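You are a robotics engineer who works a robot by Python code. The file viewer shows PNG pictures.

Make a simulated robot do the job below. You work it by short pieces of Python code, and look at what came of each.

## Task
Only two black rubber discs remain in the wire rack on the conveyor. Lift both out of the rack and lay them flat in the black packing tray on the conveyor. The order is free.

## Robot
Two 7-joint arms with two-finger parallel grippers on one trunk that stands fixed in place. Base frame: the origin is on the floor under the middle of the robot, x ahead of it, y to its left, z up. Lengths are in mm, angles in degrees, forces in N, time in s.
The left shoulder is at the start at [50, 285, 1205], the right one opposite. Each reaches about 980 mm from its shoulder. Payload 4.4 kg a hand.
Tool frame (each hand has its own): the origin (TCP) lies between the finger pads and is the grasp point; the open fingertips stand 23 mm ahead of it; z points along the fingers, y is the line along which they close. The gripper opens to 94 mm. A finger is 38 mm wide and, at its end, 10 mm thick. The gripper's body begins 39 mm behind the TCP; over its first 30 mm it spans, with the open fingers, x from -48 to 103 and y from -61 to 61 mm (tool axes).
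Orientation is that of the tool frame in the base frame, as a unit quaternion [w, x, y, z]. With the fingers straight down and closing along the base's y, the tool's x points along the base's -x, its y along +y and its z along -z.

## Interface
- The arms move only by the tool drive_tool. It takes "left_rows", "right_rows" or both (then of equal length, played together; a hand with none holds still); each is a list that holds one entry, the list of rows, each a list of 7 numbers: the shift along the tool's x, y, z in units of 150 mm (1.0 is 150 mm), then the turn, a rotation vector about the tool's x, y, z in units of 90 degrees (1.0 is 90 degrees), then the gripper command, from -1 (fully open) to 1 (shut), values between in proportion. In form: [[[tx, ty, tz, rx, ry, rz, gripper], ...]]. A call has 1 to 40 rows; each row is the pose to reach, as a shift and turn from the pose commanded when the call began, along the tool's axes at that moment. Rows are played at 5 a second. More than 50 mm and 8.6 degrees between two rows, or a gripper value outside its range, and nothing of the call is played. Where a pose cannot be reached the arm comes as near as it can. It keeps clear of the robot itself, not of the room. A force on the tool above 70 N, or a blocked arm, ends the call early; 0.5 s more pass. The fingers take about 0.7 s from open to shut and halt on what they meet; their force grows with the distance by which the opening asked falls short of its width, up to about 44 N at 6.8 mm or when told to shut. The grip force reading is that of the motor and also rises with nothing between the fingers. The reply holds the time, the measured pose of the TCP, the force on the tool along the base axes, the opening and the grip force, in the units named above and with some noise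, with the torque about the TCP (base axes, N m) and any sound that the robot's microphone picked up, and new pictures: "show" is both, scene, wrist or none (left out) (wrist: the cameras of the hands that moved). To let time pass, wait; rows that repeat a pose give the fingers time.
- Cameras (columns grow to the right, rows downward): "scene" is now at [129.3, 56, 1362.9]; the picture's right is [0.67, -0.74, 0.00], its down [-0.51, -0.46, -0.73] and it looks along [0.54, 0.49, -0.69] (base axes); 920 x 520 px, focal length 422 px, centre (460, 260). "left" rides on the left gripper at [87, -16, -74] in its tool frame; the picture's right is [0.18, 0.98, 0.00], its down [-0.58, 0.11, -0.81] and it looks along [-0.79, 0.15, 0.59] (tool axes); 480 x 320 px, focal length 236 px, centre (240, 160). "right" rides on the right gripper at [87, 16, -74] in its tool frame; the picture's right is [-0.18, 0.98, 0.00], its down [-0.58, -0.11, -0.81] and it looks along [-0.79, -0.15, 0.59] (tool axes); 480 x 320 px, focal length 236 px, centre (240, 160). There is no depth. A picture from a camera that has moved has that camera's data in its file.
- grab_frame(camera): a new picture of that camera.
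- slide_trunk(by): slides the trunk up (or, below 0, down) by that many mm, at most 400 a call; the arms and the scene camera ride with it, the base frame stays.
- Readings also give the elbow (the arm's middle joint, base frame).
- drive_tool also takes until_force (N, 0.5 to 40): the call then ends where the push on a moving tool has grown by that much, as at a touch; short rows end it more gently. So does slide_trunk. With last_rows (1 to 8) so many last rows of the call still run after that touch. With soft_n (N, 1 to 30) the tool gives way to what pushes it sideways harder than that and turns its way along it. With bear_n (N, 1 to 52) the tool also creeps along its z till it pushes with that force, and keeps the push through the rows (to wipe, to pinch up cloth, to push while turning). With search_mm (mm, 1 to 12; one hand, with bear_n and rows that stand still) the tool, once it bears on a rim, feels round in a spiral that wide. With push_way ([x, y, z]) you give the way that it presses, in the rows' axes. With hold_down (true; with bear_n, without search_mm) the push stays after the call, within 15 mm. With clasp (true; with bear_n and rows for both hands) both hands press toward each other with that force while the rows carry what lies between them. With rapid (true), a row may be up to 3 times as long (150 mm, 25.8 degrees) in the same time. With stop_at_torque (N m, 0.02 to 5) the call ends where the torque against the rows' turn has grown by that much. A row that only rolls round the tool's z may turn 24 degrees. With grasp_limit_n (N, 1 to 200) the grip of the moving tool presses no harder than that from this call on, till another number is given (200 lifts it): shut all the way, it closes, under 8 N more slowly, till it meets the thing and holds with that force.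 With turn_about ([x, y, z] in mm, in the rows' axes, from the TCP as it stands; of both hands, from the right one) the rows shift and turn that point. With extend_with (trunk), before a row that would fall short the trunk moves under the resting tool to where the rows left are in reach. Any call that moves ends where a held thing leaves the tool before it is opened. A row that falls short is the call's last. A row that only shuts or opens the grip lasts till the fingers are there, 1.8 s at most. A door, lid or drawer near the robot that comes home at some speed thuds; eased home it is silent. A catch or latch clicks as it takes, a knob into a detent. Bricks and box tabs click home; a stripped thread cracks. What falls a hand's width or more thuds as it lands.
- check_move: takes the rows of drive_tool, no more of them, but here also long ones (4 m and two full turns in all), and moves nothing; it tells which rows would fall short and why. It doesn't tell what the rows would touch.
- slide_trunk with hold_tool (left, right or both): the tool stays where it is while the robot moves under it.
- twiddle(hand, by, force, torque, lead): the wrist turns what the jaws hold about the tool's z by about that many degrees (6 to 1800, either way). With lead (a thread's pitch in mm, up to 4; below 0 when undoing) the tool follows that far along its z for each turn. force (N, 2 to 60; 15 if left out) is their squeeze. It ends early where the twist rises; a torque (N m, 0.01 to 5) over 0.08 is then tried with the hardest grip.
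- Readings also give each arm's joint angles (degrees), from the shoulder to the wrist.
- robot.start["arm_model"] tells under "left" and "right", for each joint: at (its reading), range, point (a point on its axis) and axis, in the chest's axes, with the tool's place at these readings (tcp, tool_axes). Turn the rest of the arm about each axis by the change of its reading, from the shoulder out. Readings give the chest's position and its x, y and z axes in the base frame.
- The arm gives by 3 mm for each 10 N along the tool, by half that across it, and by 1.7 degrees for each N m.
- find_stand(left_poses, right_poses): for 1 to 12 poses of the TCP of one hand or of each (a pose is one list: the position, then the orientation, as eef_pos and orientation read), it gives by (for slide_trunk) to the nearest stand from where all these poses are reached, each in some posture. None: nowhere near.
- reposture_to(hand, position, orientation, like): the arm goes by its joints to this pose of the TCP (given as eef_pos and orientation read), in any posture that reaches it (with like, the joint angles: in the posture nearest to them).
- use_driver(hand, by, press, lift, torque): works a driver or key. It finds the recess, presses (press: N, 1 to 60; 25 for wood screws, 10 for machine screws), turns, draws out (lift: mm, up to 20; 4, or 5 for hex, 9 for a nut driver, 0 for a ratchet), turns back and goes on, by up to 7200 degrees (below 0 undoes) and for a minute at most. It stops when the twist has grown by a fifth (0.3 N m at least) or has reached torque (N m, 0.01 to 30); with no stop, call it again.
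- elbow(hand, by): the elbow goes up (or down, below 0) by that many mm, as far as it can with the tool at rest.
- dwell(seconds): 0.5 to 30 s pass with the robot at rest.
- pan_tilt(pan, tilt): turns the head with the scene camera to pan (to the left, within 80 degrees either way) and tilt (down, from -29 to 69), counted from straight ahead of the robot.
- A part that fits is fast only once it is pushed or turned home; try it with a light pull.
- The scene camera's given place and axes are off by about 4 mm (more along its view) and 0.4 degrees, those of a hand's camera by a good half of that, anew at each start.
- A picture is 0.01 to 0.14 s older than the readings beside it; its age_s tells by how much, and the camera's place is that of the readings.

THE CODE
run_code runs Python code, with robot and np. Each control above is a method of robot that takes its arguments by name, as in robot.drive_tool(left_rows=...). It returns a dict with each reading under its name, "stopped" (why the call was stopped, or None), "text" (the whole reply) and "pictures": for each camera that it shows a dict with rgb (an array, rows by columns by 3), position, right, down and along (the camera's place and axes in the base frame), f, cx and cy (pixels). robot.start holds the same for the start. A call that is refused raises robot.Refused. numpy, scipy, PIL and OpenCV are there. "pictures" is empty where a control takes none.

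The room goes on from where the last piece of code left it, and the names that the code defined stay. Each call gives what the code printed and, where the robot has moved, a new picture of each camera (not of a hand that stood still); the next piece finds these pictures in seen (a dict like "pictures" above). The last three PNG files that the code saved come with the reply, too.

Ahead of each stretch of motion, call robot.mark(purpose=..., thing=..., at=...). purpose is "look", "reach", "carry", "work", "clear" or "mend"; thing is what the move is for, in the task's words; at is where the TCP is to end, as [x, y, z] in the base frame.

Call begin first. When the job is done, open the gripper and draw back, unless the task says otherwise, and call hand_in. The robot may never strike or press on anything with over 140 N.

Request:
begin()

```text
The code runs in /workdir/runs/start0.
time_s: 0.0
left_eef_pos: [382.0, 530.5, 1107.1]
left_orientation: [0.0, 0.0, 1.0, 0.0]
left_wrist_force: [-1.1, 0.3, -0.3]
left_moment: [0.01, -0.01, -0.01]
left_finger_gap: 93.9
left_grip_force: 0.0
left_joint angles: [-10.1, 76.4, 29.0, 124.5, 89.1, -112.8, 29.6]
left_elbow: [54.6, 694.3, 1114.5]
right_eef_pos: [562.8, 87.0, 1090.7]
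right_orientation: [0.0, 0.0, 1.0, 0.0]
right_wrist_force: [-0.8, -0.3, 0.5]
right_moment: [-0.01, -0.02, -0.02]
right_finger_gap: 94.1
right_grip_force: 0.0
right_joint angles: [85.1, 3.9, -77.2, 84.3, -96.3, 101.9, -100.8]
right_elbow: [471.5, -294.3, 1174.0]
trunk travel left (down, up): [-284.0, 280.0]
chest position: [0.6, -0.1, 1204.8]
chest axes: [[1.0, 0.0, 0.0], [0.0, 1.0, 0.0], [0.0, 0.0, 1.0]]
head pan, tilt: [42.1, 43.5]
at 0 s; pictures: scene, right, left
```

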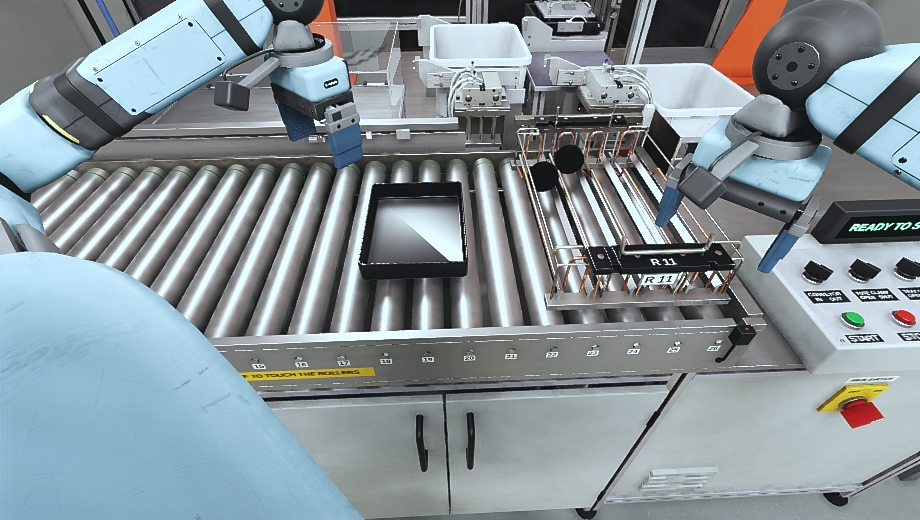

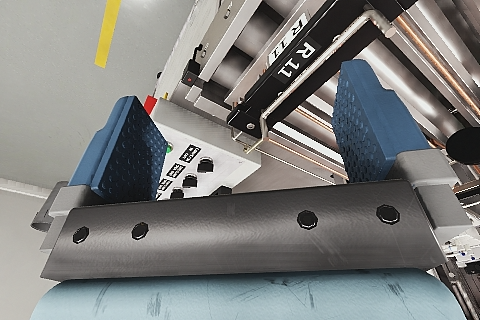

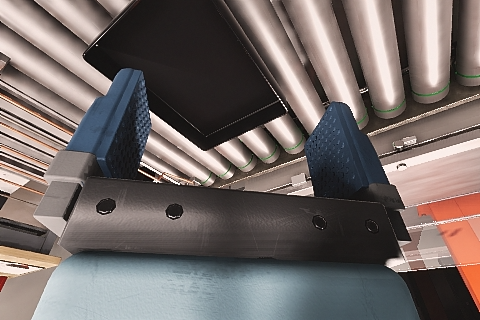

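```python
from PIL import Image
import numpy as np
s=robot.start
print(s.keys())
for k,p in s['pictures'].items():
    print(k,{a:(b if a!='rgb' else b.shape) for a,b in p.items()})
print(s['arm_model'])
P0=s['pictures']
def crop(p,box,sc,name):
    im=Image.fromarray(np.array(p['rgb']).astype(np.uint8)).crop(box)
    im=im.resize((int(im.width*sc),int(im.height*sc)),Image.BICUBIC); im.save(name)
crop(P0['scene'],(490,90,770,330),4.5,'a.png')
crop(P0['scene'],(340,160,500,300),6,'b.png')
crop(P0['right'],(0,0,480,320),2.5,'c.png')
```

```text
dict_keys(['stopped', 'text', 'time_s', 'left_eef_pos', 'left_orientation', 'left_wrist_force', 'left_moment', 'left_finger_gap', 'left_grip_force', 'left_joint angles', 'left_elbow', 'right_eef_pos', 'right_orientation', 'right_wrist_force', 'right_moment', 'right_finger_gap', 'right_grip_force', 'right_joint angles', 'right_elbow', 'trunk travel left (down, up)', 'chest position', 'chest axes', 'head pan, tilt', 'pictures', 'arm_model'])
scene {'position': array([ 129.3,   56. , 1362.9]), 'right': array([ 0.6708, -0.7417,  0.    ]), 'down': array([-0.5102, -0.4614, -0.7258]), 'along': array([ 0.5383,  0.4869, -0.6879]), 'f': 421.6, 'cx': 460.0, 'cy': 260.0, 'age_s': 0.024, 'rgb': (520, 920, 3)}
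right {'position': array([ 476.7,  103.5, 1165.1]), 'right': array([1.846e-01, 9.828e-01, 8.000e-04]), 'down': array([ 0.5814, -0.1099,  0.8062]), 'along': array([ 0.7924, -0.1484, -0.5917]), 'f': 235.5, 'cx': 240.0, 'cy': 160.0, 'age_s': 0.019, 'rgb': (320, 480, 3)}
left {'position': array([ 294.6,  513.5, 1181.7]), 'right': array([-1.832e-01,  9.831e-01, -2.000e-04]), 'down': array([0.581 , 0.1085, 0.8067]), 'along': array([ 0.793 ,  0.1477, -0.591 ]), 'f': 235.5, 'cx': 240.0, 'cy': 160.0, 'age_s': 0.043, 'rgb': (320, 480, 3)}
{'left': {'at': [-10.07, 76.44, 29.01, 124.45, 89.14, -112.78, 29.64], 'range': [[-66.0, 170.0], [-23.0, 147.0], [-147.0, 147.0], [2.0, 144.0], [-164.0, 164.0], [-115.0, 115.0], [-172.0, 172.0]], 'point': [[50.0, 209.4, 0.0], [50.0, 285.0, 0.0], [44.8, 407.5, -29.1], [51.7, 695.6, -90.7], [164.2, 654.5, -41.4], [382.1, 530.4, 64.0], [382.1, 530.4, 9.0]], 'axis': [[0.0, -1.0, 0.0], [0.9846, 0.0, -0.1748], [0.041, -0.9721, 0.2308], [0.329, -0.205, -0.9218], [-0.8011, 0.4562, -0.3874], [-0.495, -0.8689, 0.0003], [-0.0001, 0.0004, 1.0]], 'slides': [False, False, False, False, False, False, False], 'tcp': [382.1, 530.3, -98.0], 'tool_axes': [[-1.0, 0.0005, -0.0001], [0.0005, 1.0, -0.0004], [0.0001, -0.0004, -1.0]]}, 'right': {'at': [85.07, 3.92, -77.19, 84.29, -96.26, 101.86, -100.83], 'range': [[-66.0, 170.0], [-23.0, 147.0], [-147.0, 147.0], [2.0, 144.0], [-164.0, 164.0], [-115.0, 115.0], [-172.0, 172.0]], 'point': [[50.0, -209.4, 0.0], [50.0, -285.0, 0.0], [175.2, -293.6, -10.8], [469.2, -294.2, -31.7], [512.3, -174.5, -7.5], [562.3, 87.0, 48.4], [562.3, 87.0, -6.6]], 'axis': [[0.0, -1.0, 0.0], [-0.0859, 0.0, -0.9963], [0.994, -0.0683, -0.0857], [0.0687, -0.2212, 0.9728], [0.1839, 0.9612, 0.2056], [-0.9822, 0.1879, 0.0], [0.0, 0.0, -1.0]], 'slides':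 [False, False, False, False, False, False, False], 'tcp': [562.3, 87.0, -113.6], 'tool_axes': [[-1.0, 0.0001, 0.0], [0.0001, 1.0, 0.0], [0.0, 0.0, -1.0]]}}
at 0 s; pictures: a.png, b.png, c.png
```

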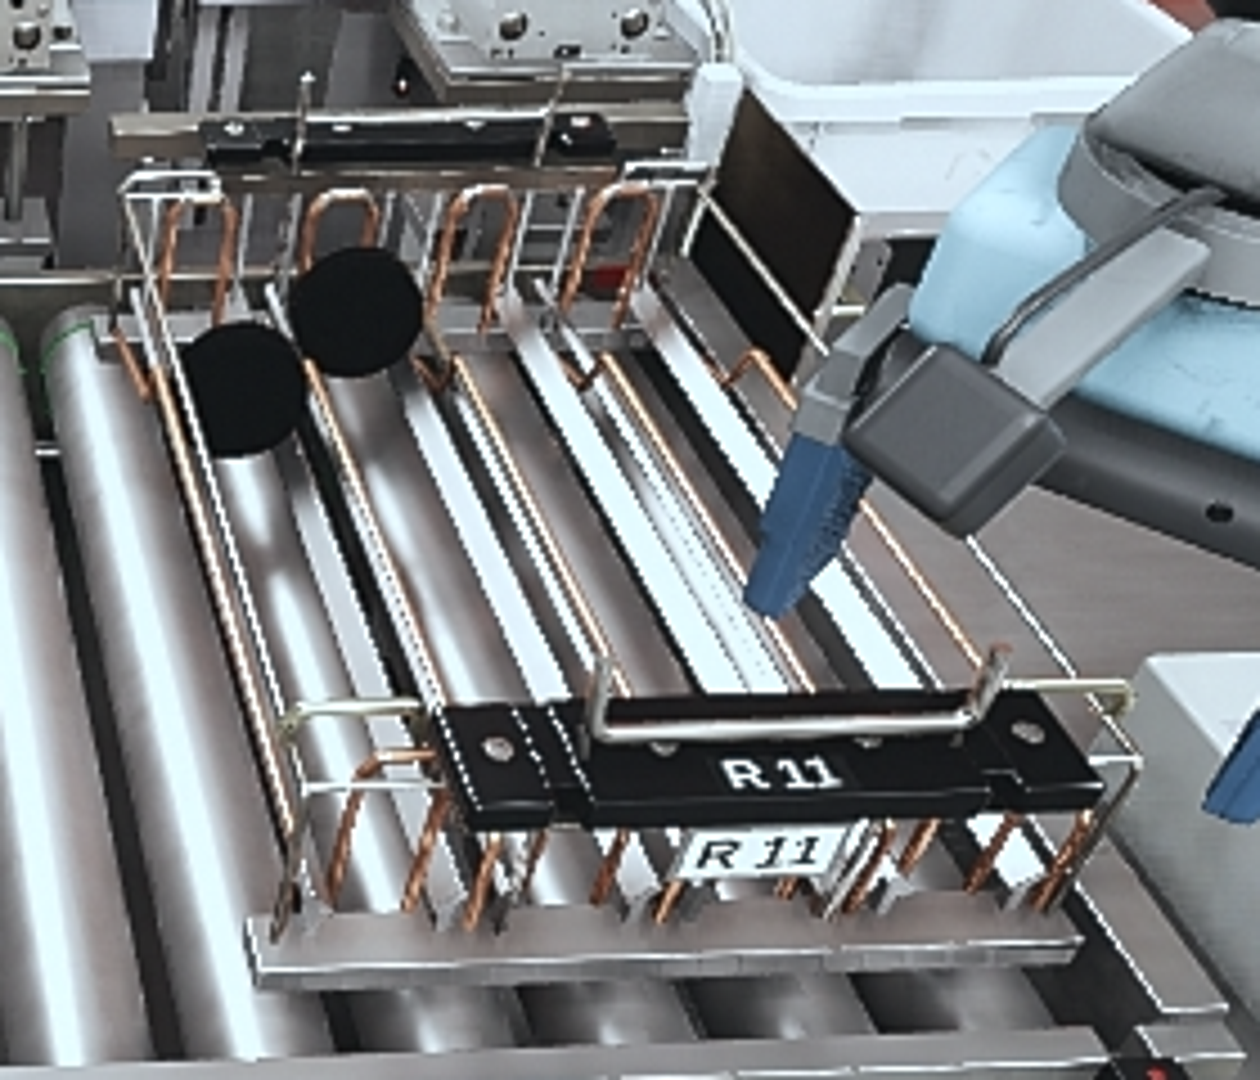

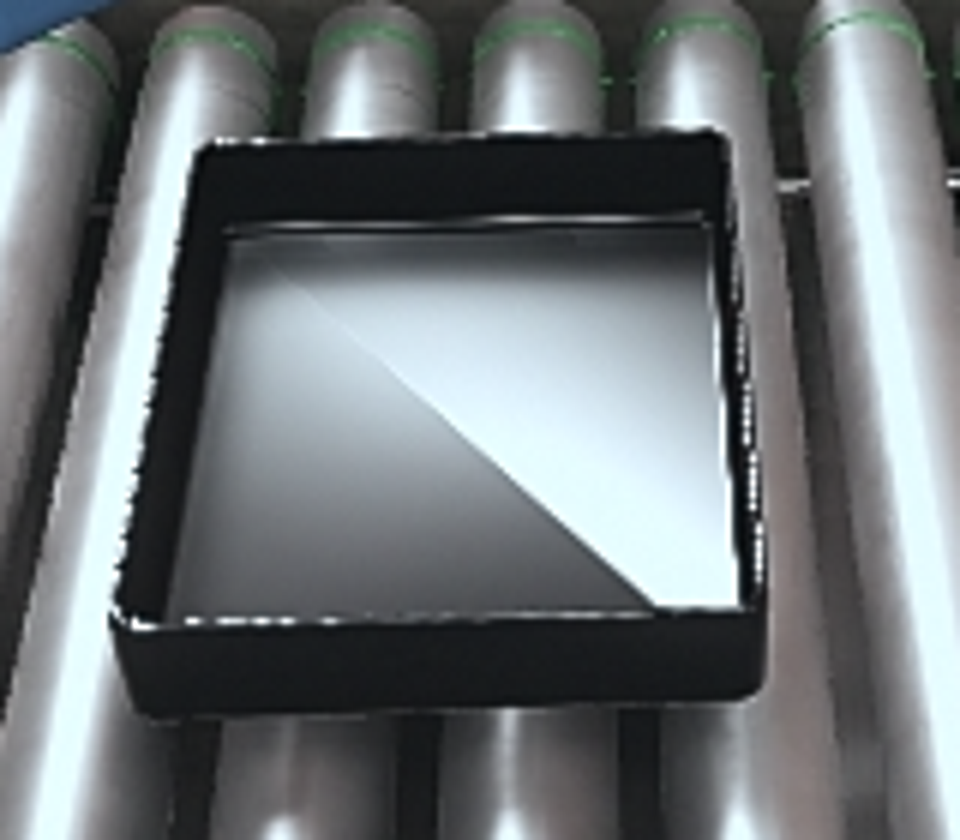

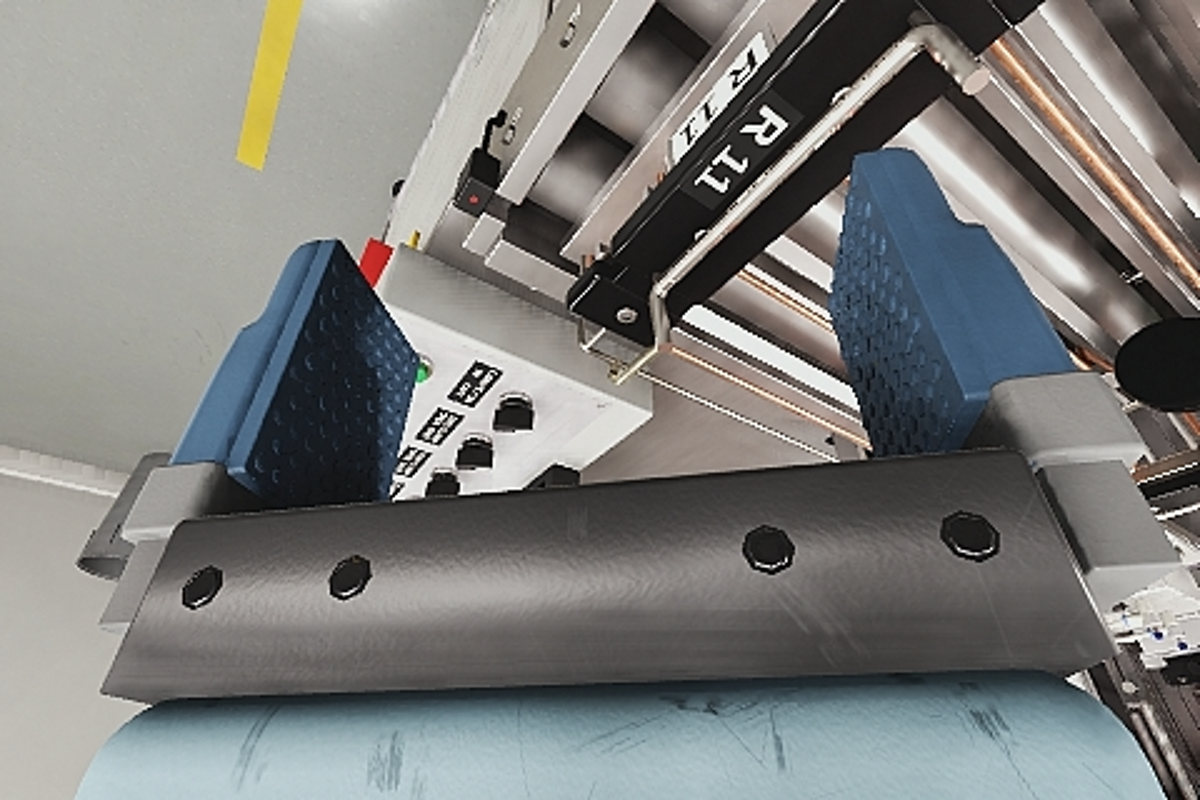

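```python
import cv2
def avg(cam,n=8):
    fs=[robot.grab_frame(camera=cam)['pictures'][cam] for i in range(n)]
    p=dict(fs[-1]); p['rgb']=np.mean([np.array(f['rgb'],float) for f in fs],0)
    for k in ['position','right','down','along']:
        p[k]=np.mean([f[k] for f in fs],0)
    return p
S0=avg('scene');R0=avg('right');L0=avg('left')
print(robot.grab_frame(camera='scene')['text'])
from PIL import ImageDraw
def crop(p,box,sc,name,gamma=1.0,grid=10,pts=None):
    a=np.clip(np.array(p['rgb'],float)/255,0,1)**gamma*255
    im=Image.fromarray(a.astype(np.uint8)).crop(box)
    im=im.resize((int(im.width*sc),int(im.height*sc)),Image.BICUBIC)
    d=ImageDraw.Draw(im)
    if grid:
        for u in range((box[0]//grid+1)*grid,box[2],grid):
            x=(u-box[0])*sc; d.line([(x,0),(x,6)],fill='yellow'); d.text((x-8,7),str(u),fill='yellow')
        for v in range((box[1]//grid+1)*grid,box[3],grid):
            y=(v-box[1])*sc; d.line([(0,y),(6,y)],fill='yellow'); d.text((8,y-5),str(v),fill='yellow')
    if pts is not None:
        for (u,v) in pts:
            x=(u-box[0])*sc;y=(v-box[1])*sc
            d.ellipse([x-1.5,y-1.5,x+1.5,y+1.5],fill='red')
    im.save(name)
crop(S0,(505,105,625,215),9,'a.png',0.55)
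crop(R0,(390,90,480,200),9,'b.png',0.55)
crop(L0,(60,0,320,170),4.5,'c.png',0.55)
```

```text
taken
at 0 s; pictures: a.png, b.png, c.png
```

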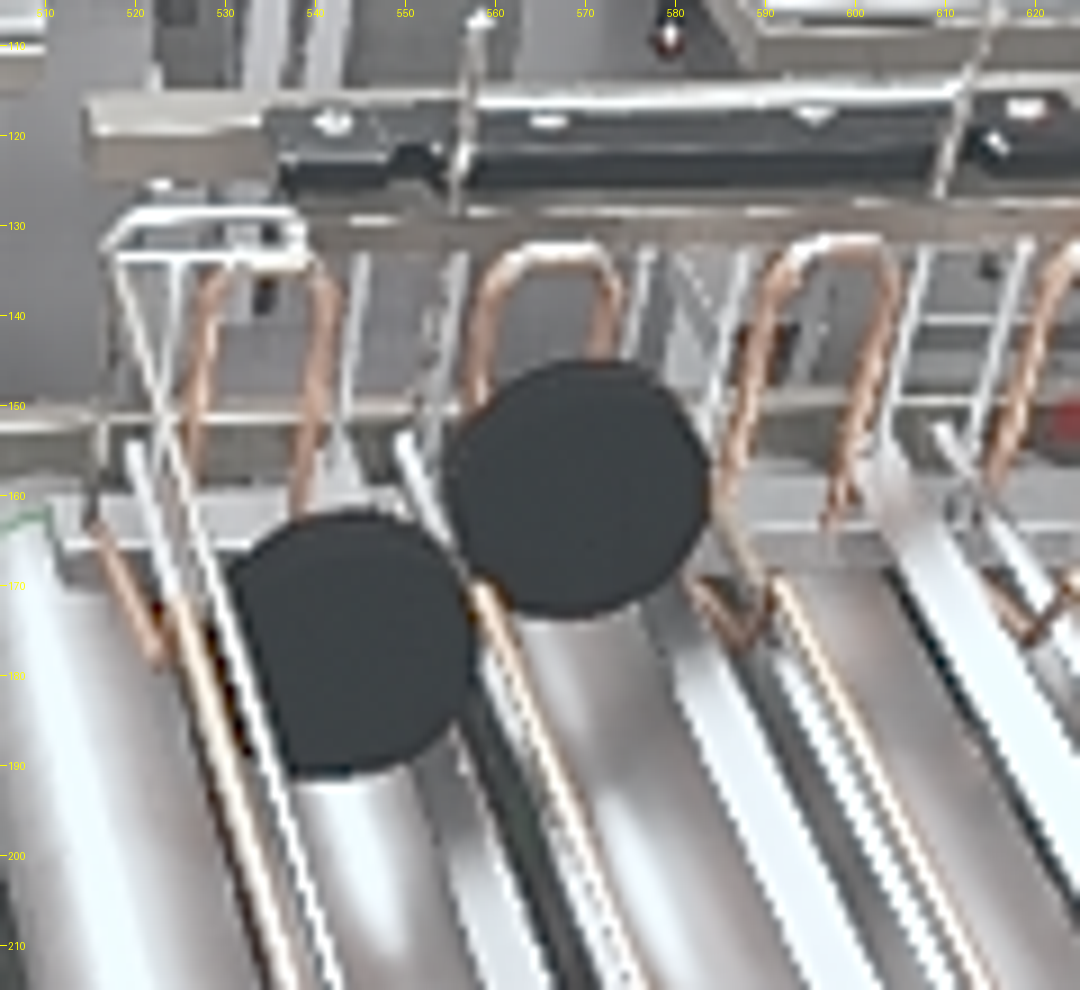

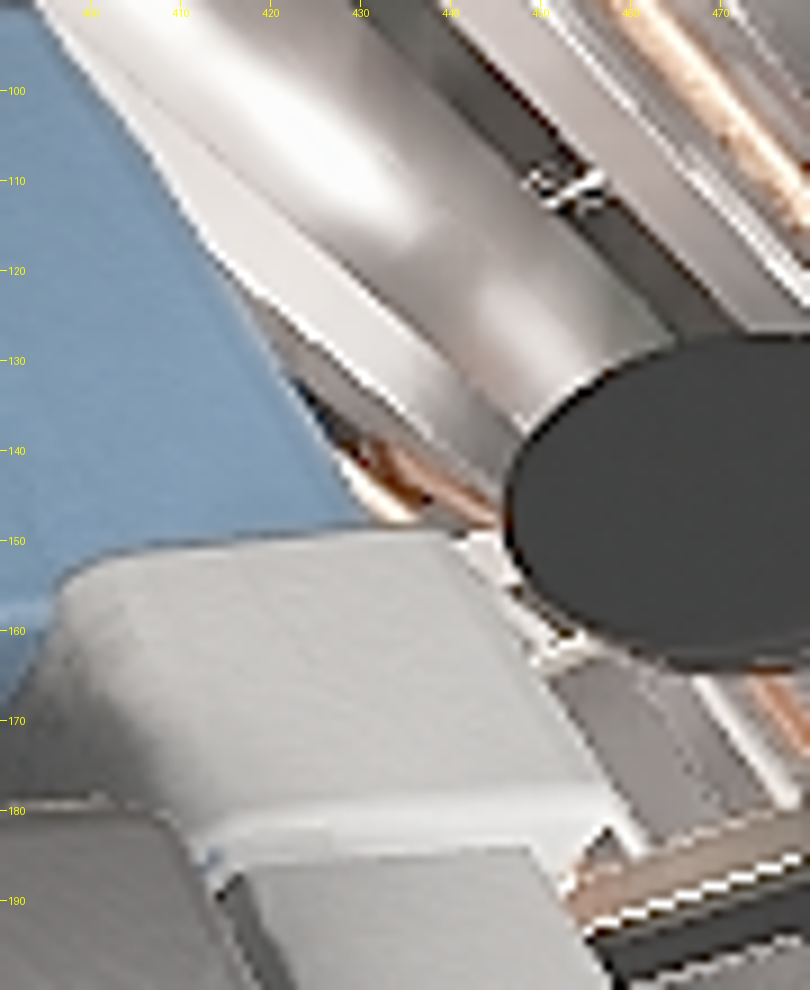

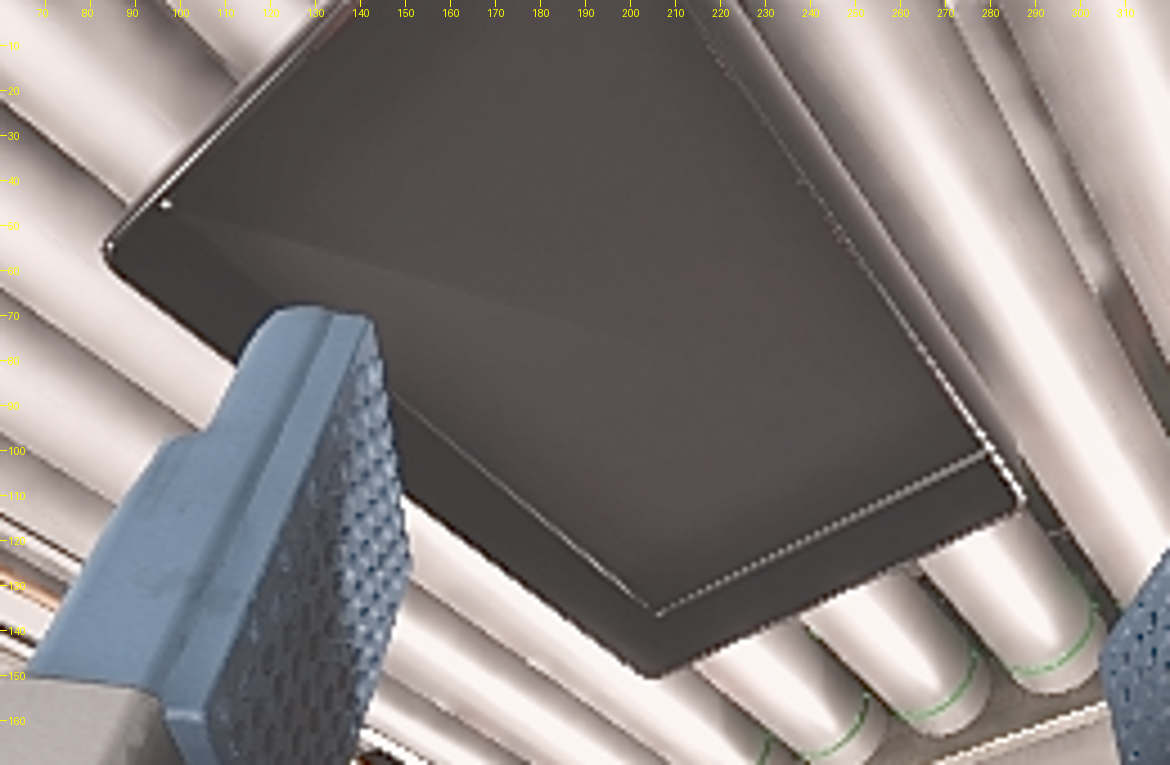

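```python
np.set_printoptions(precision=1,suppress=True,linewidth=150)
def ray(p,u,v):
    d=np.array(p['along'])+np.array(p['right'])*(u-p['cx'])/p['f']+np.array(p['down'])*(v-p['cy'])/p['f']
    return np.array(p['position'],float),d/np.linalg.norm(d)
def proj(p,X):
    d=np.array(X,float)-p['position']
    z=d@p['along']
    return np.stack([p['cx']+p['f']*(d@p['right'])/z,p['cy']+p['f']*(d@p['down'])/z],-1)
def tri(*obs):
    A=np.zeros((3,3));b=np.zeros(3);rs=[]
    for p,u,v in obs:
        o,d=ray(p,u,v);M=np.eye(3)-np.outer(d,d);A+=M;b+=M@o;rs.append((o,M))
    X=np.linalg.solve(A,b)
    return X,np.array([np.linalg.norm(M@(X-o)) for o,M in rs])
def onz(p,u,v,z):
    o,d=ray(p,u,v);return o+d*(z-o[2])/d[2]
print('tray far right',tri((S0,340+726/6,160+130/6),(L0,205,151)))
print('tray far left',tri((S0,340+198/6,160+142/6),(L0,288,113)))
print('tray near right',tri((S0,340+767/6,160+612/6),(L0,82,56)))
print('tray floor far right',tri((S0,340+708/6,160+218/6),(L0,206,136.5)))
print('disc2',tri((S0,569,159.5),(R0,472,146)))
print('screw',tri((S0,490+1027/4.5,90+731/4.5),(R0,627/2.5,315/2.5)))
print('handle tip R',tri((S0,490+1002/4.5,90+652/4.5),(R0,660/2.5,345/2.5)))
print('handle tip L',tri((S0,490+603/4.5,90+662/4.5),(R0,976/2.5,82/2.5)))
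print('red led',tri((S0,747,336),(R0,474/2.5,199/2.5)))
crop(S0,(530,220,770,350),5.5,'a.png',0.7)
crop(R0,(180,0,480,200),4.3,'b.png',0.7)
crop(L0,(0,40,160,300),4.3,'c.png',0.7)
```

```text
tray far right (array([635.8, 512.6, 918.7]), array([2.2, 2.2]))
tray far left (array([515.9, 625.8, 923.7]), array([1.4, 1.4]))
tray near right (array([479.2, 357.7, 919.2]), array([1.6, 1.6]))
tray floor far right (array([626.1, 511.4, 891.5]), array([1.6, 1.6]))
disc2 (array([786.3, 375.5, 955.8]), array([1., 1.]))
screw (array([654.1,  80.2, 991.7]), array([2.2, 2.2]))
handle tip R (array([ 639.3,   94.1, 1023.1]), array([1.6, 1.6]))
handle tip L (array([ 553.5,  171.8, 1031.4]), array([1.6, 1.6]))
red led (array([658.6,  -2.5, 881.9]), array([1.2, 1.2]))
at 0 s; pictures: a.png, b.png, c.png
```

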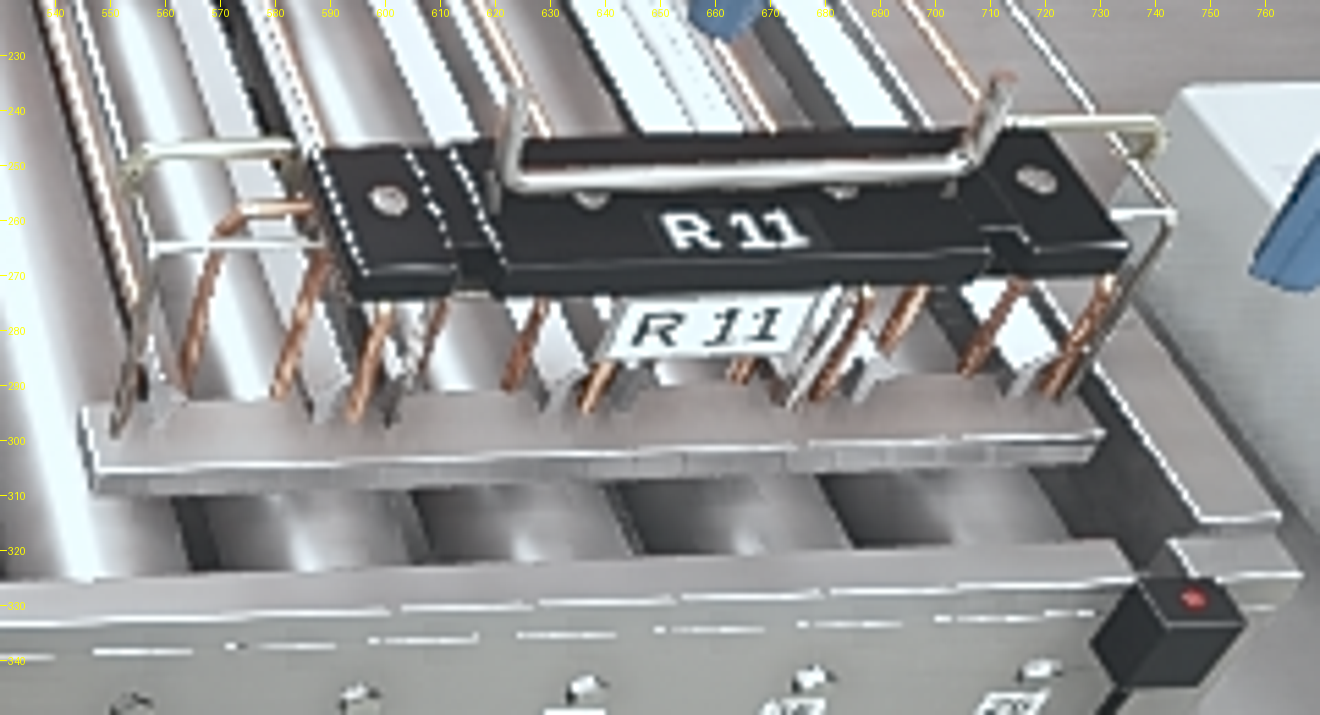

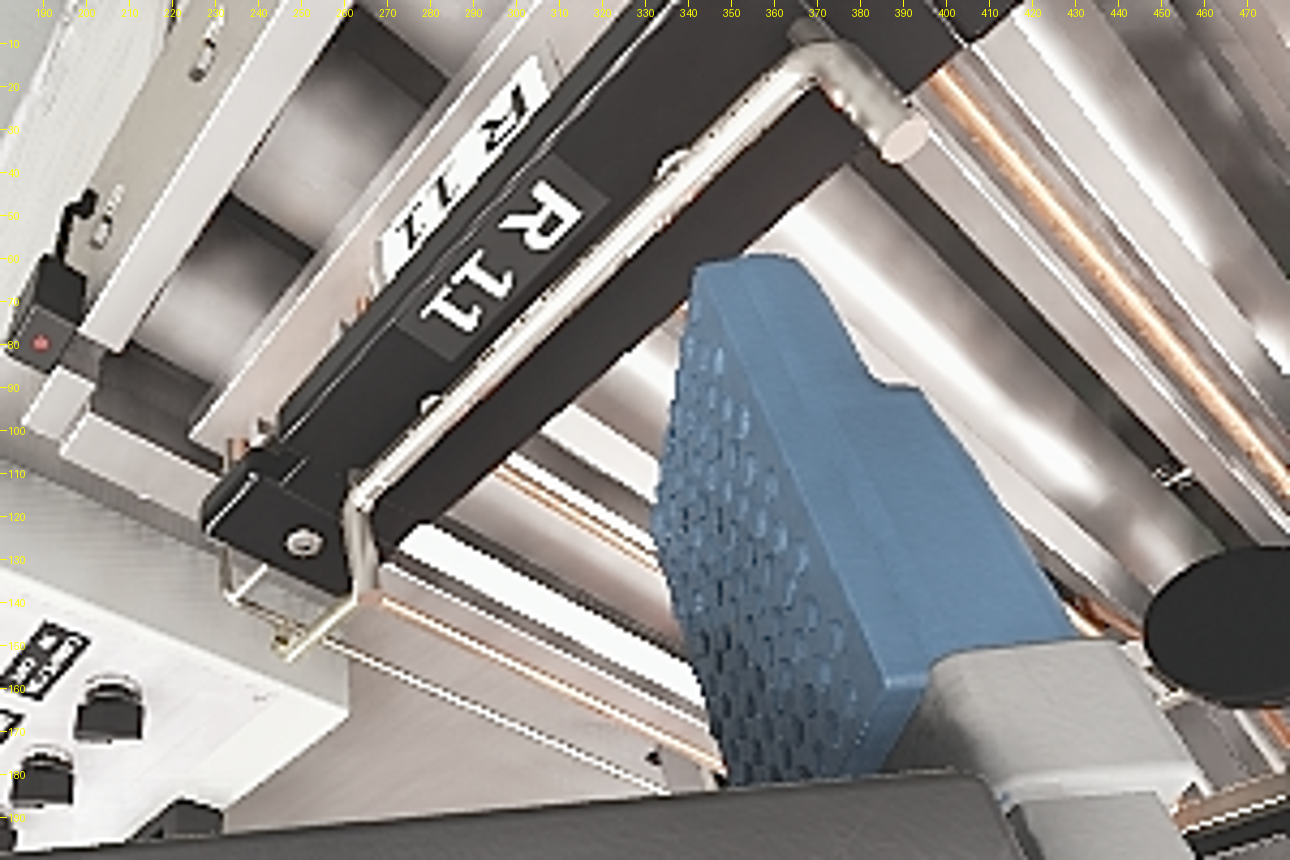

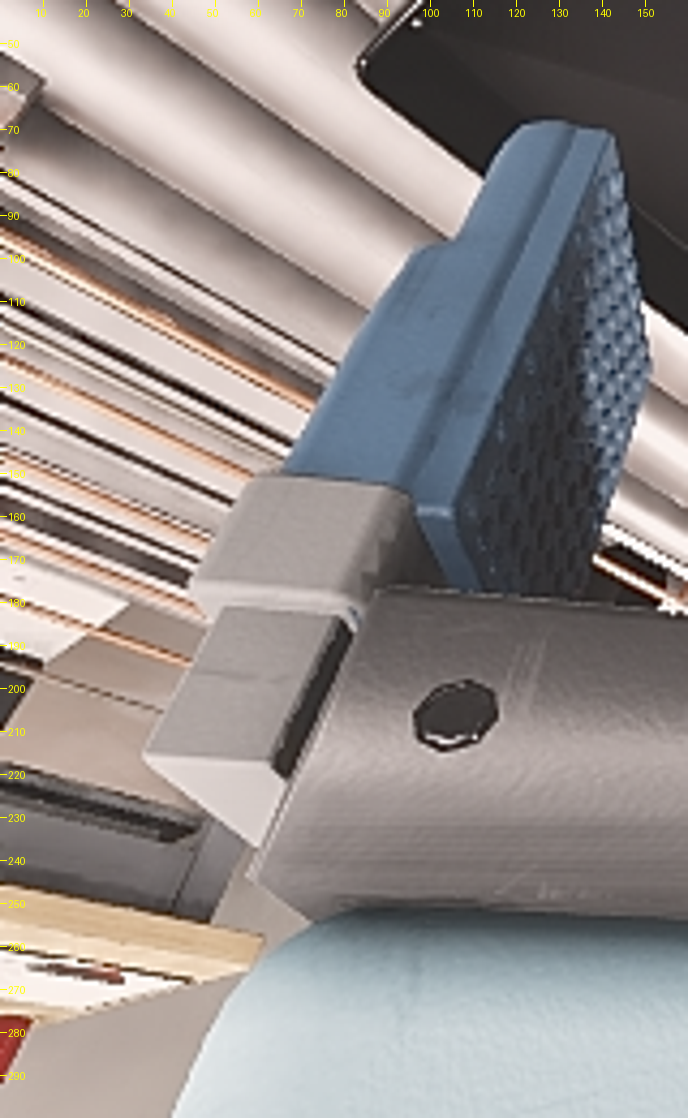

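```python
print('base corner',tri((S0,730.7,298.7),(R0,224,101.5)))
print('wire corner',tri((S0,743.2,259),(R0,233.5,139.5)))
print('wire top corner',tri((S0,741,242.3),(R0,247.5,153)))
print('plate corner',tri((S0,735.3,264),(R0,228.5,123.5)))
print('led',tri((S0,747,328.7),(R0,189.5,79.7)))
print('screw',tri((S0,718.3,252.5),(R0,250.7,126)))
def hd(a,b): d=b-a; return np.degrees(np.arctan2(d[1],d[0])),np.linalg.norm(d)
print(hd(onz(S0,730.7,298.7,900),onz(S0,547.5,305.5,900)))
print(hd(onz(S0,556.5,265,970),onz(S0,517.8,133.5,970)))
print(hd(onz(S0,765,324.5,890),onz(S0,530,333.5,890)))
for z in [900]:
    print(onz(S0,547.5,305.5,z),onz(S0,730.7,298.7,z),onz(S0,511.5,165.5,z))
for z in [965,975,985]:
    print(onz(S0,556.5,265,z),onz(S0,743.2,259,z),onz(S0,517.8,133.5,z))
```

```text
base corner (array([689.3,  38.8, 902.6]), array([2.7, 2.7]))
wire corner (array([704.3,  51.2, 962.6]), array([1.9, 1.9]))
wire top corner (array([732.5,  64.8, 966.3]), array([2.8, 2.8]))
plate corner (array([650.8,  56.9, 987.7]), array([2.6, 2.6]))
led (array([644.5,   5. , 905.4]), array([2.3, 2.3]))
screw (array([654.1,  80.1, 991.7]), array([2.2, 2.2]))
(np.float64(134.87968651783024), np.float64(268.85493318319993))
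(np.float64(44.352341107753475), np.float64(374.54200617399596))
(np.float64(134.8035235543456), np.float64(332.1779101208803))
[505.3 227.1 900. ] [695.1  36.6 900. ] [776.7 496.4 900. ]
[521.1 234.  965. ] [703.4  50.1 965. ] [792.3 499.2 965. ]
[511.2 229.6 975. ] [689.   50.2 975. ] [775.6 488.1 975. ]
[501.4 225.1 985. ] [674.6  50.4 985. ] [759.  476.9 985. ]
at 0 s; pictures: none, as the robot has not moved
```

```python
from scipy.spatial.transform import Rotation as Rot, Slerp
H=np.radians(44.8)
A=np.array([np.cos(H),np.sin(H),0]);B=np.array([-np.sin(H),np.cos(H),0]);Z=np.array([0,0,1.])
M=np.stack([A,B,Z],1)
def W(a,b,z): return M@np.array([a,b,z],float)
def C(X): return np.array(X)@M
for z in [930,940,950]:
    print(z,'d1',C(onz(S0,542.7,176.7,z)),'d2',C(onz(S0,569,159.5,z)))
print('base',C(onz(S0,547.5,305.5,900)),C(onz(S0,730.7,298.7,900)),C(onz(S0,545,294,900)),C(onz(S0,511.5,165.5,900)),C(onz(S0,510.5,159.5,900)))
print('near plate',C(onz(S0,596,269.5,990)),C(onz(S0,587,247,990)),C(onz(S0,735.3,264,990)))
print('far plate',C(onz(S0,536,122.5,990)),C(onz(S0,534,116.5,990)))
print('far pin',C(onz(S0,558,107,1028)),'near pin',C(onz(S0,624,237,1028)))
print('tray',[C(onz(S0,340+u/6,160+v/6,921)) for u,v in [(726,130),(198,142),(108,622),(767,612)]])
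def Rq(q): return Rot.from_quat([q[1],q[2],q[3],q[0]])
def qR(R): q=R.as_quat(); return [float(q[3]),float(q[0]),float(q[1]),float(q[2])]
def tool(tilt=0,yaw=0,roll=0):
    # fingers down, closing along A, tool x along B; tilt>0: fingers point toward +A
    R0=Rot.from_matrix(np.stack([B,A,-Z],1))
    return Rot.from_rotvec(Z*np.radians(yaw))*Rot.from_rotvec(-B*np.radians(tilt))*Rot.from_rotvec(A*np.radians(roll))*R0
print(C(tool(45).as_matrix().T).round(2).tolist())
cmd={'p':np.array(s['left_eef_pos'],float),'R':Rq(s['left_orientation']),'w':94.}
def g(w): return float(np.clip(1-2*w/94,-1,1))
def rows_of(poses,c=None):
    c=c or cmd
    out=[]
    for p,R,w in poses:
        out.append([*map(float,c['R'].inv().apply(p-c['p'])/150),*map(float,(c['R'].inv()*R).as_rotvec()/(np.pi/2)),g(w)])
    return [out]
poses=[(W(795,-235,1050),tool(),40),(W(795,-235,970),tool(),40),(W(795,-235,1060),tool(),40),(W(720,-35,1000),tool(45),40),(W(720,-35,935),tool(45),40),(W(720,-35,1050),tool(20),40),(W(840,-295,1050),tool(),40),(W(840,-295,970),tool(),40),(W(840,-295,1060),tool(),40),(W(720,35,1000),tool(45),40),(W(720,35,935),tool(45),40)]
print(robot.check_move(left_rows=rows_of(poses))['text'])
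```

```text
930 d1 [ 808.3 -239.1  930. ] d2 [ 868.4 -303.4  930. ]
940 d1 [ 792.7 -234.8  940. ] d2 [ 851.4 -297.6  940. ]
950 d1 [ 777.  -230.4  950. ] d2 [ 834.3 -291.7  950. ]
base [ 518.6 -195.   900. ] [ 519.  -463.8  900. ] [ 540.6 -195.6  900. ] [ 901.  -195.1  900. ] [ 925.3 -196.2  900. ]
near plate [ 499.  -239.5  990. ] [ 541.5 -239.5  990. ] [ 500.5 -419.5  990. ]
far plate [ 908.7 -236.8  990. ] [ 935.4 -237.5  990. ]
far pin [ 891.4 -270.4 1028. ] near pin [ 515.7 -270.5 1028. ]
tray [array([812.5, -85.1, 921. ]), array([813.4,  80.9, 921. ]), array([596.1,  81.1, 921. ]), array([592. , -84.8, 921. ])]
[[0.0, 1.0, 0.0], [0.71, -0.0, 0.71], [0.71, 0.0, -0.71]]
left hand would fall short: row 2, 7, 8, 9, 10 (row 2: joint 1, 2 at its end (1 is at the shoulder); short by 30.0 mm and 0.0 degrees; another posture of the arm reaches the last pose; with extend_with the robot looks for a place from which the rows are in reach)
at 0 s; pictures: scene
```

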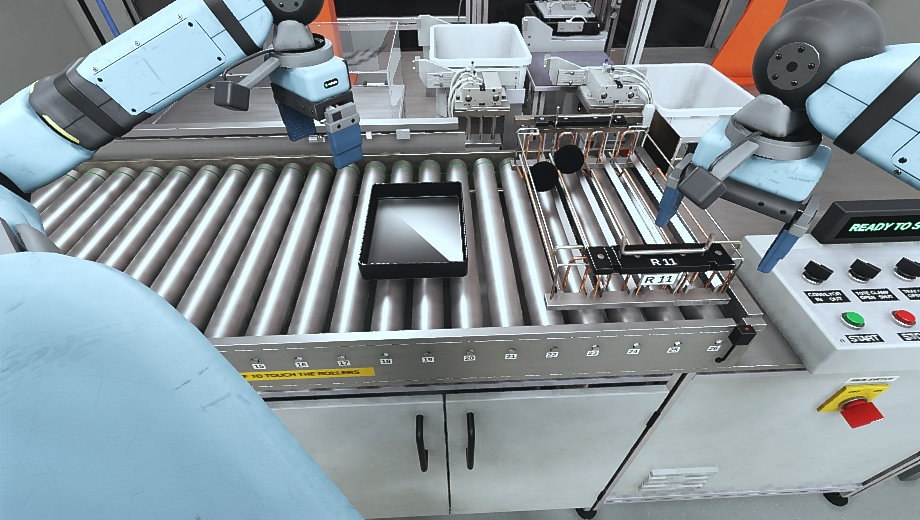

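```python
from scipy.optimize import least_squares
am=s['arm_model']['left']
q0=np.array(am['at']);rng=np.array(am['range']);pts=np.array(am['point']);axs=np.array(am['axis'])
chest=np.array(s['chest position'])
def fk(q,chest=chest):
    R=np.eye(3);t=np.zeros(3);J=[]
    for i in range(7):
        J.append(R@pts[i]+t+chest)
        Ri=Rot.from_rotvec(axs[i]/np.linalg.norm(axs[i])*np.radians(q[i]-q0[i])).as_matrix()
        t=t+R@(pts[i]-Ri@pts[i]);R=R@Ri
    return R@np.array(am['tcp'])+t+chest,Rot.from_matrix(R@np.array(am['tool_axes']).T),np.array(J)
def ik(p,R,qi,ez=None,chest=chest):
    def f(q):
        P,Q,J=fk(q,chest)
        r=[*(P-p),*(np.degrees((Q*R.inv()).as_rotvec())*3),*((q-qi)*0.002)]
        if ez is not None: r.append((J[3][2]-ez)*0.03)
        return r
    o=least_squares(f,np.clip(qi,rng[:,0]+1,rng[:,1]-1),bounds=(rng[:,0],rng[:,1]))
    return o.x,np.linalg.norm(o.fun[:6]),fk(o.x,chest)[2][3]
qi=np.array([70,30,-60,60,89,-100,0.])
for nm,(p,R,w) in zip(range(20),poses):
    for ez in [1050,1100,1150,1200]:
        q,e,el=ik(p,R,qi,ez);print(nm,ez,q,round(e,1),C(el))
for n in [1,2,3]:
    print(robot.check_move(left_rows=rows_of(poses[:n]))['text'])
```

```text
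0 1050 [  62.7   32.6  -36.1   71.8   53.  -115.   -25.7] 0.0 [ 621.5   89.4 1053.8]
0 1100 [  69.9   38.6  -52.4   71.8   66.5 -107.4  -20.9] 0.0 [ 640.9  117.2 1100. ]
0 1150 [ 79.   42.5 -69.7  71.8  78.1 -99.5 -18.3] 0.0 [ 652.3  134.  1150. ]
0 1200 [ 88.9  44.  -87.1  71.8  88.6 -91.8 -17.4] 0.0 [ 656.3  140.5 1199.9]
1 1050 [  61.2   36.7  -47.7   70.8   59.9 -103.3  -23.2] 0.0 [ 624.6  118.  1050.1]
1 1100 [ 69.9  41.2 -65.1  70.8  72.  -95.5 -19.7] 0.0 [ 642.6  133.9 1100. ]
1 1150 [ 79.7  43.3 -82.6  70.8  82.8 -87.8 -18. ] 0.0 [ 652.6  138.9 1150. ]
1 1200 [  89.8   43.1 -100.3   70.8   93.3  -80.1  -17.8] 0.0 [ 655.9  134.3 1199.9]
2 1050 [  64.2   33.3  -37.8   71.8   54.8 -115.   -24.9] 0.0 [ 625.4   91.2 1063.3]
2 1100 [  69.9   38.1  -50.7   71.7   65.6 -108.9  -21.2] 0.0 [ 640.5  113.7 1100.1]
2 1150 [  78.9   42.2  -68.    71.8   77.5 -101.   -18.4] 0.0 [ 652.1  132.1 1150. ]
2 1200 [ 88.8  43.9 -85.5  71.8  88.  -93.3 -17.4] 0.0 [ 656.3  140.  1199.9]
3 1050 [ 29.2  65.1 -33.1 122.5  25.6 -96.2  -8.2] 0.0 [ 576.9  359.2 1050.1]
3 1100 [ 42.2  70.7 -49.6 122.5  29.9 -92.6  -1.4] 0.0 [ 592.3  365.  1100.1]
3 1150 [ 63.4  74.2 -74.2 122.5  33.8 -88.6   5. ] 0.0 [ 603.9  363.9 1150. ]
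3 1200 [  90.    74.3 -104.2  122.5   37.1  -84.3   11.1] 0.0 [ 611.9  356.2 1199.8]
4 1050 [ 28.2  65.9 -41.7 119.5  21.3 -89.4  -2.1] 0.0 [ 574.   364.2 1050.1]
4 1100 [ 44.3  70.7 -61.5 119.5  25.2 -86.3   5.2] 0.0 [ 593.9  362.1 1100. ]
4 1150 [ 67.4  72.7 -88.2 119.5  28.8 -82.7  12.2] 0.0 [ 609.7  352.7 1149.9]
4 1200 [  91.4   71.  -115.9  119.5   31.9  -78.7   19.1] 0.0 [ 621.5  335.9 1199.8]
5 1050 [  36.8   61.6  -24.4  115.3   54.2 -108.9  -15.8] 0.0 [ 592.6  328.3 1050.1]
5 1100 [  46.2   68.2  -38.2  115.3   60.1 -102.2  -11.3] 0.0 [ 601.7  347.  1100.1]
5 1150 [ 62.5  73.1 -58.6 115.3  65.1 -95.4  -7.8] 0.0 [ 607.1  357.8 1150. ]
5 1200 [ 87.4  75.2 -87.4 115.3  69.5 -88.6  -4.9] 0.0 [ 609.1  361.6 1199.9]
6 1050 [  66.5   13.9  -12.9   50.2   19.2 -115.   -44.4] 0.0 [ 576.2  -34.9 1060. ]
6 1100 [  72.1   24.3  -40.8   50.2   49.  -108.1  -33.5] 0.0 [ 615.6   17.2 1100.2]
6 1150 [ 80.2  29.8 -64.6  50.2  70.2 -99.9 -28.5] 0.0 [ 635.    43.3 1150. ]
6 1200 [ 89.   31.8 -86.4  50.2  87.4 -91.9 -26.9] 0.0 [ 641.4   52.5 1199.9]
7 1050 [  64.6   21.4  -33.2   48.9   40.2 -104.   -36.7] 0.0 [ 595.7   11.6 1050.2]
7 1100 [ 72.4  28.2 -59.   48.9  63.5 -95.9 -30.2] 0.0 [ 624.    40.6 1100.1]
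7 1150 [ 81.   31.  -81.5  48.9  81.7 -87.8 -27.7] 0.0 [ 636.8   49.6 1150. ]
7 1200 [  90.    30.6 -103.6   48.9   99.   -79.8  -27.7] 0.0 [ 639.1   44.7 1199.9]
8 1050 [  67.8   15.7  -17.2   50.1   24.2 -115.   -42.4] 0.0 [ 584.6  -27.  1069.4]
8 1100 [  72.1   23.5  -38.1   50.1   46.5 -109.7  -34.3] 0.0 [ 613.5   11.9 1100.2]
8 1150 [  80.2   29.4  -62.4   50.1   68.5 -101.4  -28.8] 0.0 [ 634.2   40.9 1150. ]
8 1200 [ 88.9  31.7 -84.3  50.1  86.  -93.4 -27. ] 0.0 [ 641.2   51.9 1199.9]
9 1050 [  3.1  68.5  -6.7 127.   26.3 -91.6 -12.9] 0.0 [ 531.5  423.2 1050. ]
9 1100 [  7.6  75.8 -15.1 127.   29.7 -88.   -6.1] 0.0 [ 546.5  430.8 1100.1]
9 1150 [ 23.9  82.4 -35.1 127.   32.6 -84.1   0.4] 0.0 [ 558.8  431.1 1150.2]
9 1200 [  89.8   85.3 -104.7  127.    35.   -79.9    6.7] 0.0 [ 568.6  424.6 1199.5]
10 1050 [  1.1  69.  -14.6 123.9  20.7 -84.7  -6.9] 0.0 [ 527.5  427.8 1050.1]
10 1100 [ 10.3  76.2 -27.9 123.9  23.6 -81.7   0.5] 0.0 [ 548.7  428.2 1100.1]
10 1150 [ 37.8  81.8 -59.4 123.9  26.2 -78.4   7.8] 0.0 [ 567.1  420.7 1150.1]
10 1200 [  93.4   81.9 -119.   123.9   28.3  -74.7   15.1] 0.0 [ 582.5  405.6 1199.6]
every row is in reach
left hand would fall short: row 2 (row 2: joint 1, 2 at its end (1 is at the shoulder); short by 30.0 mm and 0.0 degrees; another posture of the arm reaches the last pose; with extend_with the robot looks for a place from which the rows are in reach)
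left hand would fall short: row 2 (row 2: joint 1, 2 at its end (1 is at the shoulder); short by 30.0 mm and 0.0 degrees; another posture of the arm reaches the last pose; with extend_with the robot looks for a place from which the rows are in reach)
at 0 s; pictures: scene
```

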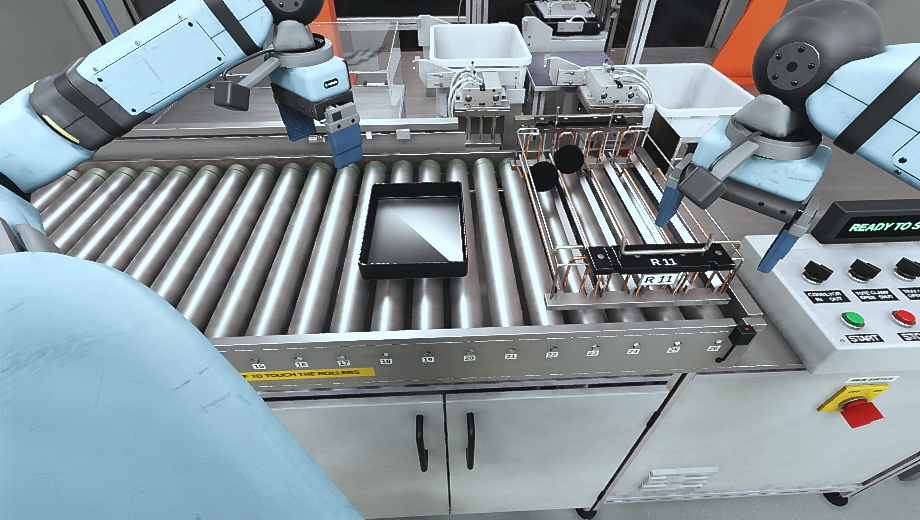

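```python
pre1=W(793,-235,1045)
q1,e,el=ik(pre1,tool(),qi,1115);print(q1,e)
for t in np.linspace(0,1,11):
    P,Q,J=fk(q0+(q1-q0)*t);print(round(t,1),C(P),(C(Q.as_matrix()[:,2])*100),C(J[3]))
print('right tcp',C(s['right_eef_pos']))
# a straight Cartesian path with elbow left to the robot
for via in [[],[(W(740,-20,1090),tool(0,25),70)],[(W(640,-130,1110),tool(0,25),70)],[(W(720,-80,1100),tool(20,25),70)]]:
    print(robot.check_move(left_rows=rows_of(via+poses))['text'][:140])
```

```text
[  72.5   40.4  -58.5   72.2   70.7 -104.2  -19.5] 3.725346512944003e-05
0.0 [ 645.1  106.6 1106.8] [  -0.   -0. -100.] [ 527.2  456.7 1114.1]
0.1 [ 671.8   97.3 1086. ] [ -5.2  -5.7 -99.7] [ 531.6  442.1 1087. ]
0.2 [ 695.6   80.  1063.7] [ -9.9 -10.6 -98.9] [ 539.8  420.9 1062.7]
0.3 [ 716.2   54.2 1042.1] [-14.  -14.1 -98. ] [ 551.3  393.8 1043. ]
0.4 [ 733.6   20.5 1023.4] [-17.3 -16.2 -97.1] [ 565.4  361.4 1029.4]
0.5 [ 747.6  -19.6 1009.3] [-19.4 -16.7 -96.7] [ 581.1  324.9 1022.9]
0.6 [ 758.6  -63.9 1001.3] [-20.  -15.6 -96.7] [ 597.4  285.5 1024.5]
0.7 [ 767.5 -110.  1000.3] [-18.7 -13.1 -97.4] [ 613.2  244.5 1034.6]
0.8 [ 775.3 -155.3 1006.8] [-15.1  -9.4 -98.4] [ 627.2  203.2 1053.3]
0.9 [ 783.3 -197.6 1021.5] [ -8.8  -5.  -99.5] [ 638.3  163.2 1080.3]
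1.0 [ 793. -235. 1045.] [  -0.   -0. -100.] [ 645.4  125.7 1115. ]
right tcp [ 460.6 -334.8 1090.7]
left hand would fall short: row 2, 7, 8, 9, 10 (row 2: joint 1, 2 at its end (1 is at the shoulder); short by 30.0 mm and 0.0 degrees; anoth
left hand would fall short: row 3, 8, 9, 10, 11 (row 3: joint 1, 2 at its end (1 is at the shoulder); short by 28.0 mm and 0.0 degrees; anot
left hand would fall short: row 3, 8, 9, 10, 11 (row 3: joint 1, 2 at its end (1 is at the shoulder); short by 28.0 mm and 0.0 degrees; anot
left hand would fall short: row 3, 8, 9, 10, 11 (row 3: joint 1, 2 at its end (1 is at the shoulder); short by 28.0 mm and 0.0 degrees; anot
at 0 s; pictures: scene
```

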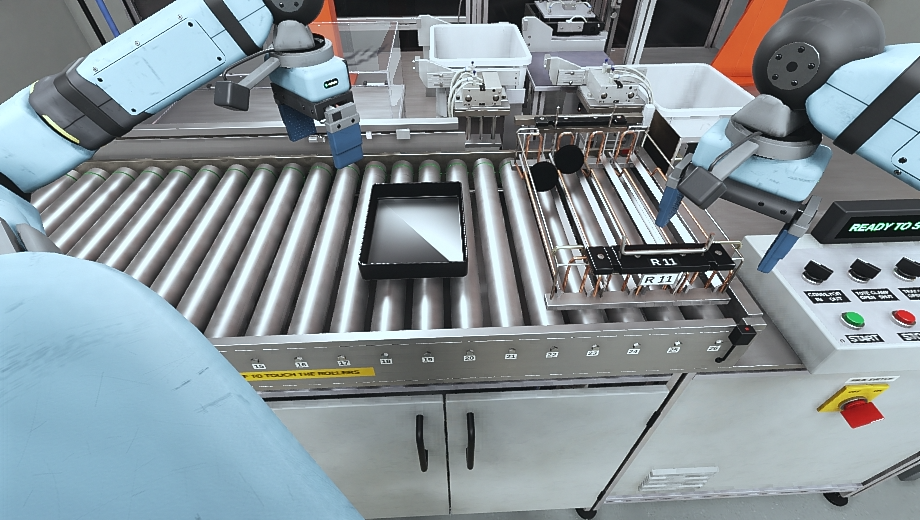

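```python
pre1=W(793,-235,1050)
q1,e,el=ik(pre1,tool(),qi,1160);print(q1,e)
path=np.array([C(fk(q0+(q1-q0)*t)[0]) for t in np.linspace(0,1,11)]);print(path)
assert path[:,2].min()>1010
robot.mark(purpose='reach',thing='first black rubber disc',at=pre1.tolist())
r=robot.reposture_to(hand='left',position=pre1.tolist(),orientation=qR(tool()),like=q1.tolist())
print(r['text'])
cmd.update(p=pre1,R=tool())
S1=avg('scene');L1=avg('left')
crop(L1,(0,0,480,320),2.7,'a.png',0.7,20)
```

```text
[ 80.9  43.1 -73.2  72.2  80.4 -98.  -17.7] 3.360856612192101e-05
[[ 645.1  106.6 1106.8]
 [ 669.    92.7 1083.9]
 [ 689.9   70.4 1060.4]
 [ 707.7   39.7 1038.6]
 [ 722.1    1.9 1020.4]
 [ 733.7  -40.8 1007.4]
 [ 743.1  -85.8 1000.6]
 [ 751.9 -130.1 1000.7]
 [ 761.9 -171.2 1008.2]
 [ 775.1 -206.8 1024.1]
 [ 793.  -235.  1050. ]]
Traceback (most recent call last):
  File "code8", line 5, in <module>
    assert path[:,2].min()>1010
           ^^^^^^^^^^^^^^^^^^^^
AssertionError
at 0 s; pictures: none, as the robot has not moved
```

```python
pre1=W(793,-220,1078)
q1,e,el=ik(pre1,tool(),qi,1150);print(q1,e)
path=np.array([C(fk(q0+(q1-q0)*t)[0]) for t in np.linspace(0,1,11)]);print(path)
assert path[:,2].min()>1010 and path[path[:,1]<-150][:,2].min()>1030
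robot.mark(purpose='reach',thing='first black rubber disc',at=pre1.tolist())
r=robot.reposture_to(hand='left',position=pre1.tolist(),orientation=qR(tool()),like=q1.tolist())
print(r['text'])
cmd.update(p=pre1,R=tool())
S1=avg('scene');L1=avg('left')
crop(L1,(0,0,480,320),2.7,'a.png',0.7,20)
```

```text
[  78.5   43.8  -65.2   74.2   77.1 -103.6  -18.2] 3.33785800482213e-05
[[ 645.1  106.6 1106.8]
 [ 669.4   95.2 1087.5]
 [ 691.1   75.9 1067.7]
 [ 710.1   48.7 1049.3]
 [ 726.1   14.4 1034.4]
 [ 739.4  -25.2 1024.4]
 [ 750.3  -67.8 1020.4]
 [ 759.9 -110.9 1023.2]
 [ 769.3 -152.1 1033.3]
 [ 779.9 -189.1 1051.3]
 [ 793.  -220.  1078. ]]
time_s: 4.4
left_eef_pos: [719.6, 402.4, 1077.0]
left_orientation: [0.0, 0.385, 0.923, -0.003]
left_wrist_force: [1.0, -0.6, 0.1]
left_moment: [0.0, 0.02, 0.0]
left_finger_gap: 93.9
left_grip_force: 0.2
left_joint angles: [79.7, 44.1, -67.4, 73.9, 78.6, -102.6, -18.1]
left_elbow: [361.0, 565.1, 1154.8]
right_eef_pos: [562.8, 87.1, 1090.7]
right_orientation: [0.0, 0.0, 1.0, 0.0]
right_wrist_force: [0.1, -0.3, 0.7]
right_moment: [-0.01, 0.0, 0.0]
right_finger_gap: 94.1
right_grip_force: 0.0
right_joint angles: [85.0, 3.9, -77.2, 84.3, -96.3, 101.8, -100.8]
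right_elbow: [471.5, -294.3, 1174.0]
trunk travel left (down, up): [-284.0, 280.0]
chest position: [0.6, 0.0, 1205.1]
chest axes: [[1.0, 0.0, 0.0], [0.0, 1.0, -0.0001], [0.0, 0.0001, 1.0]]
head pan, tilt: [42.1, 43.5]
at 4 s; pictures: scene, left, a.png
```

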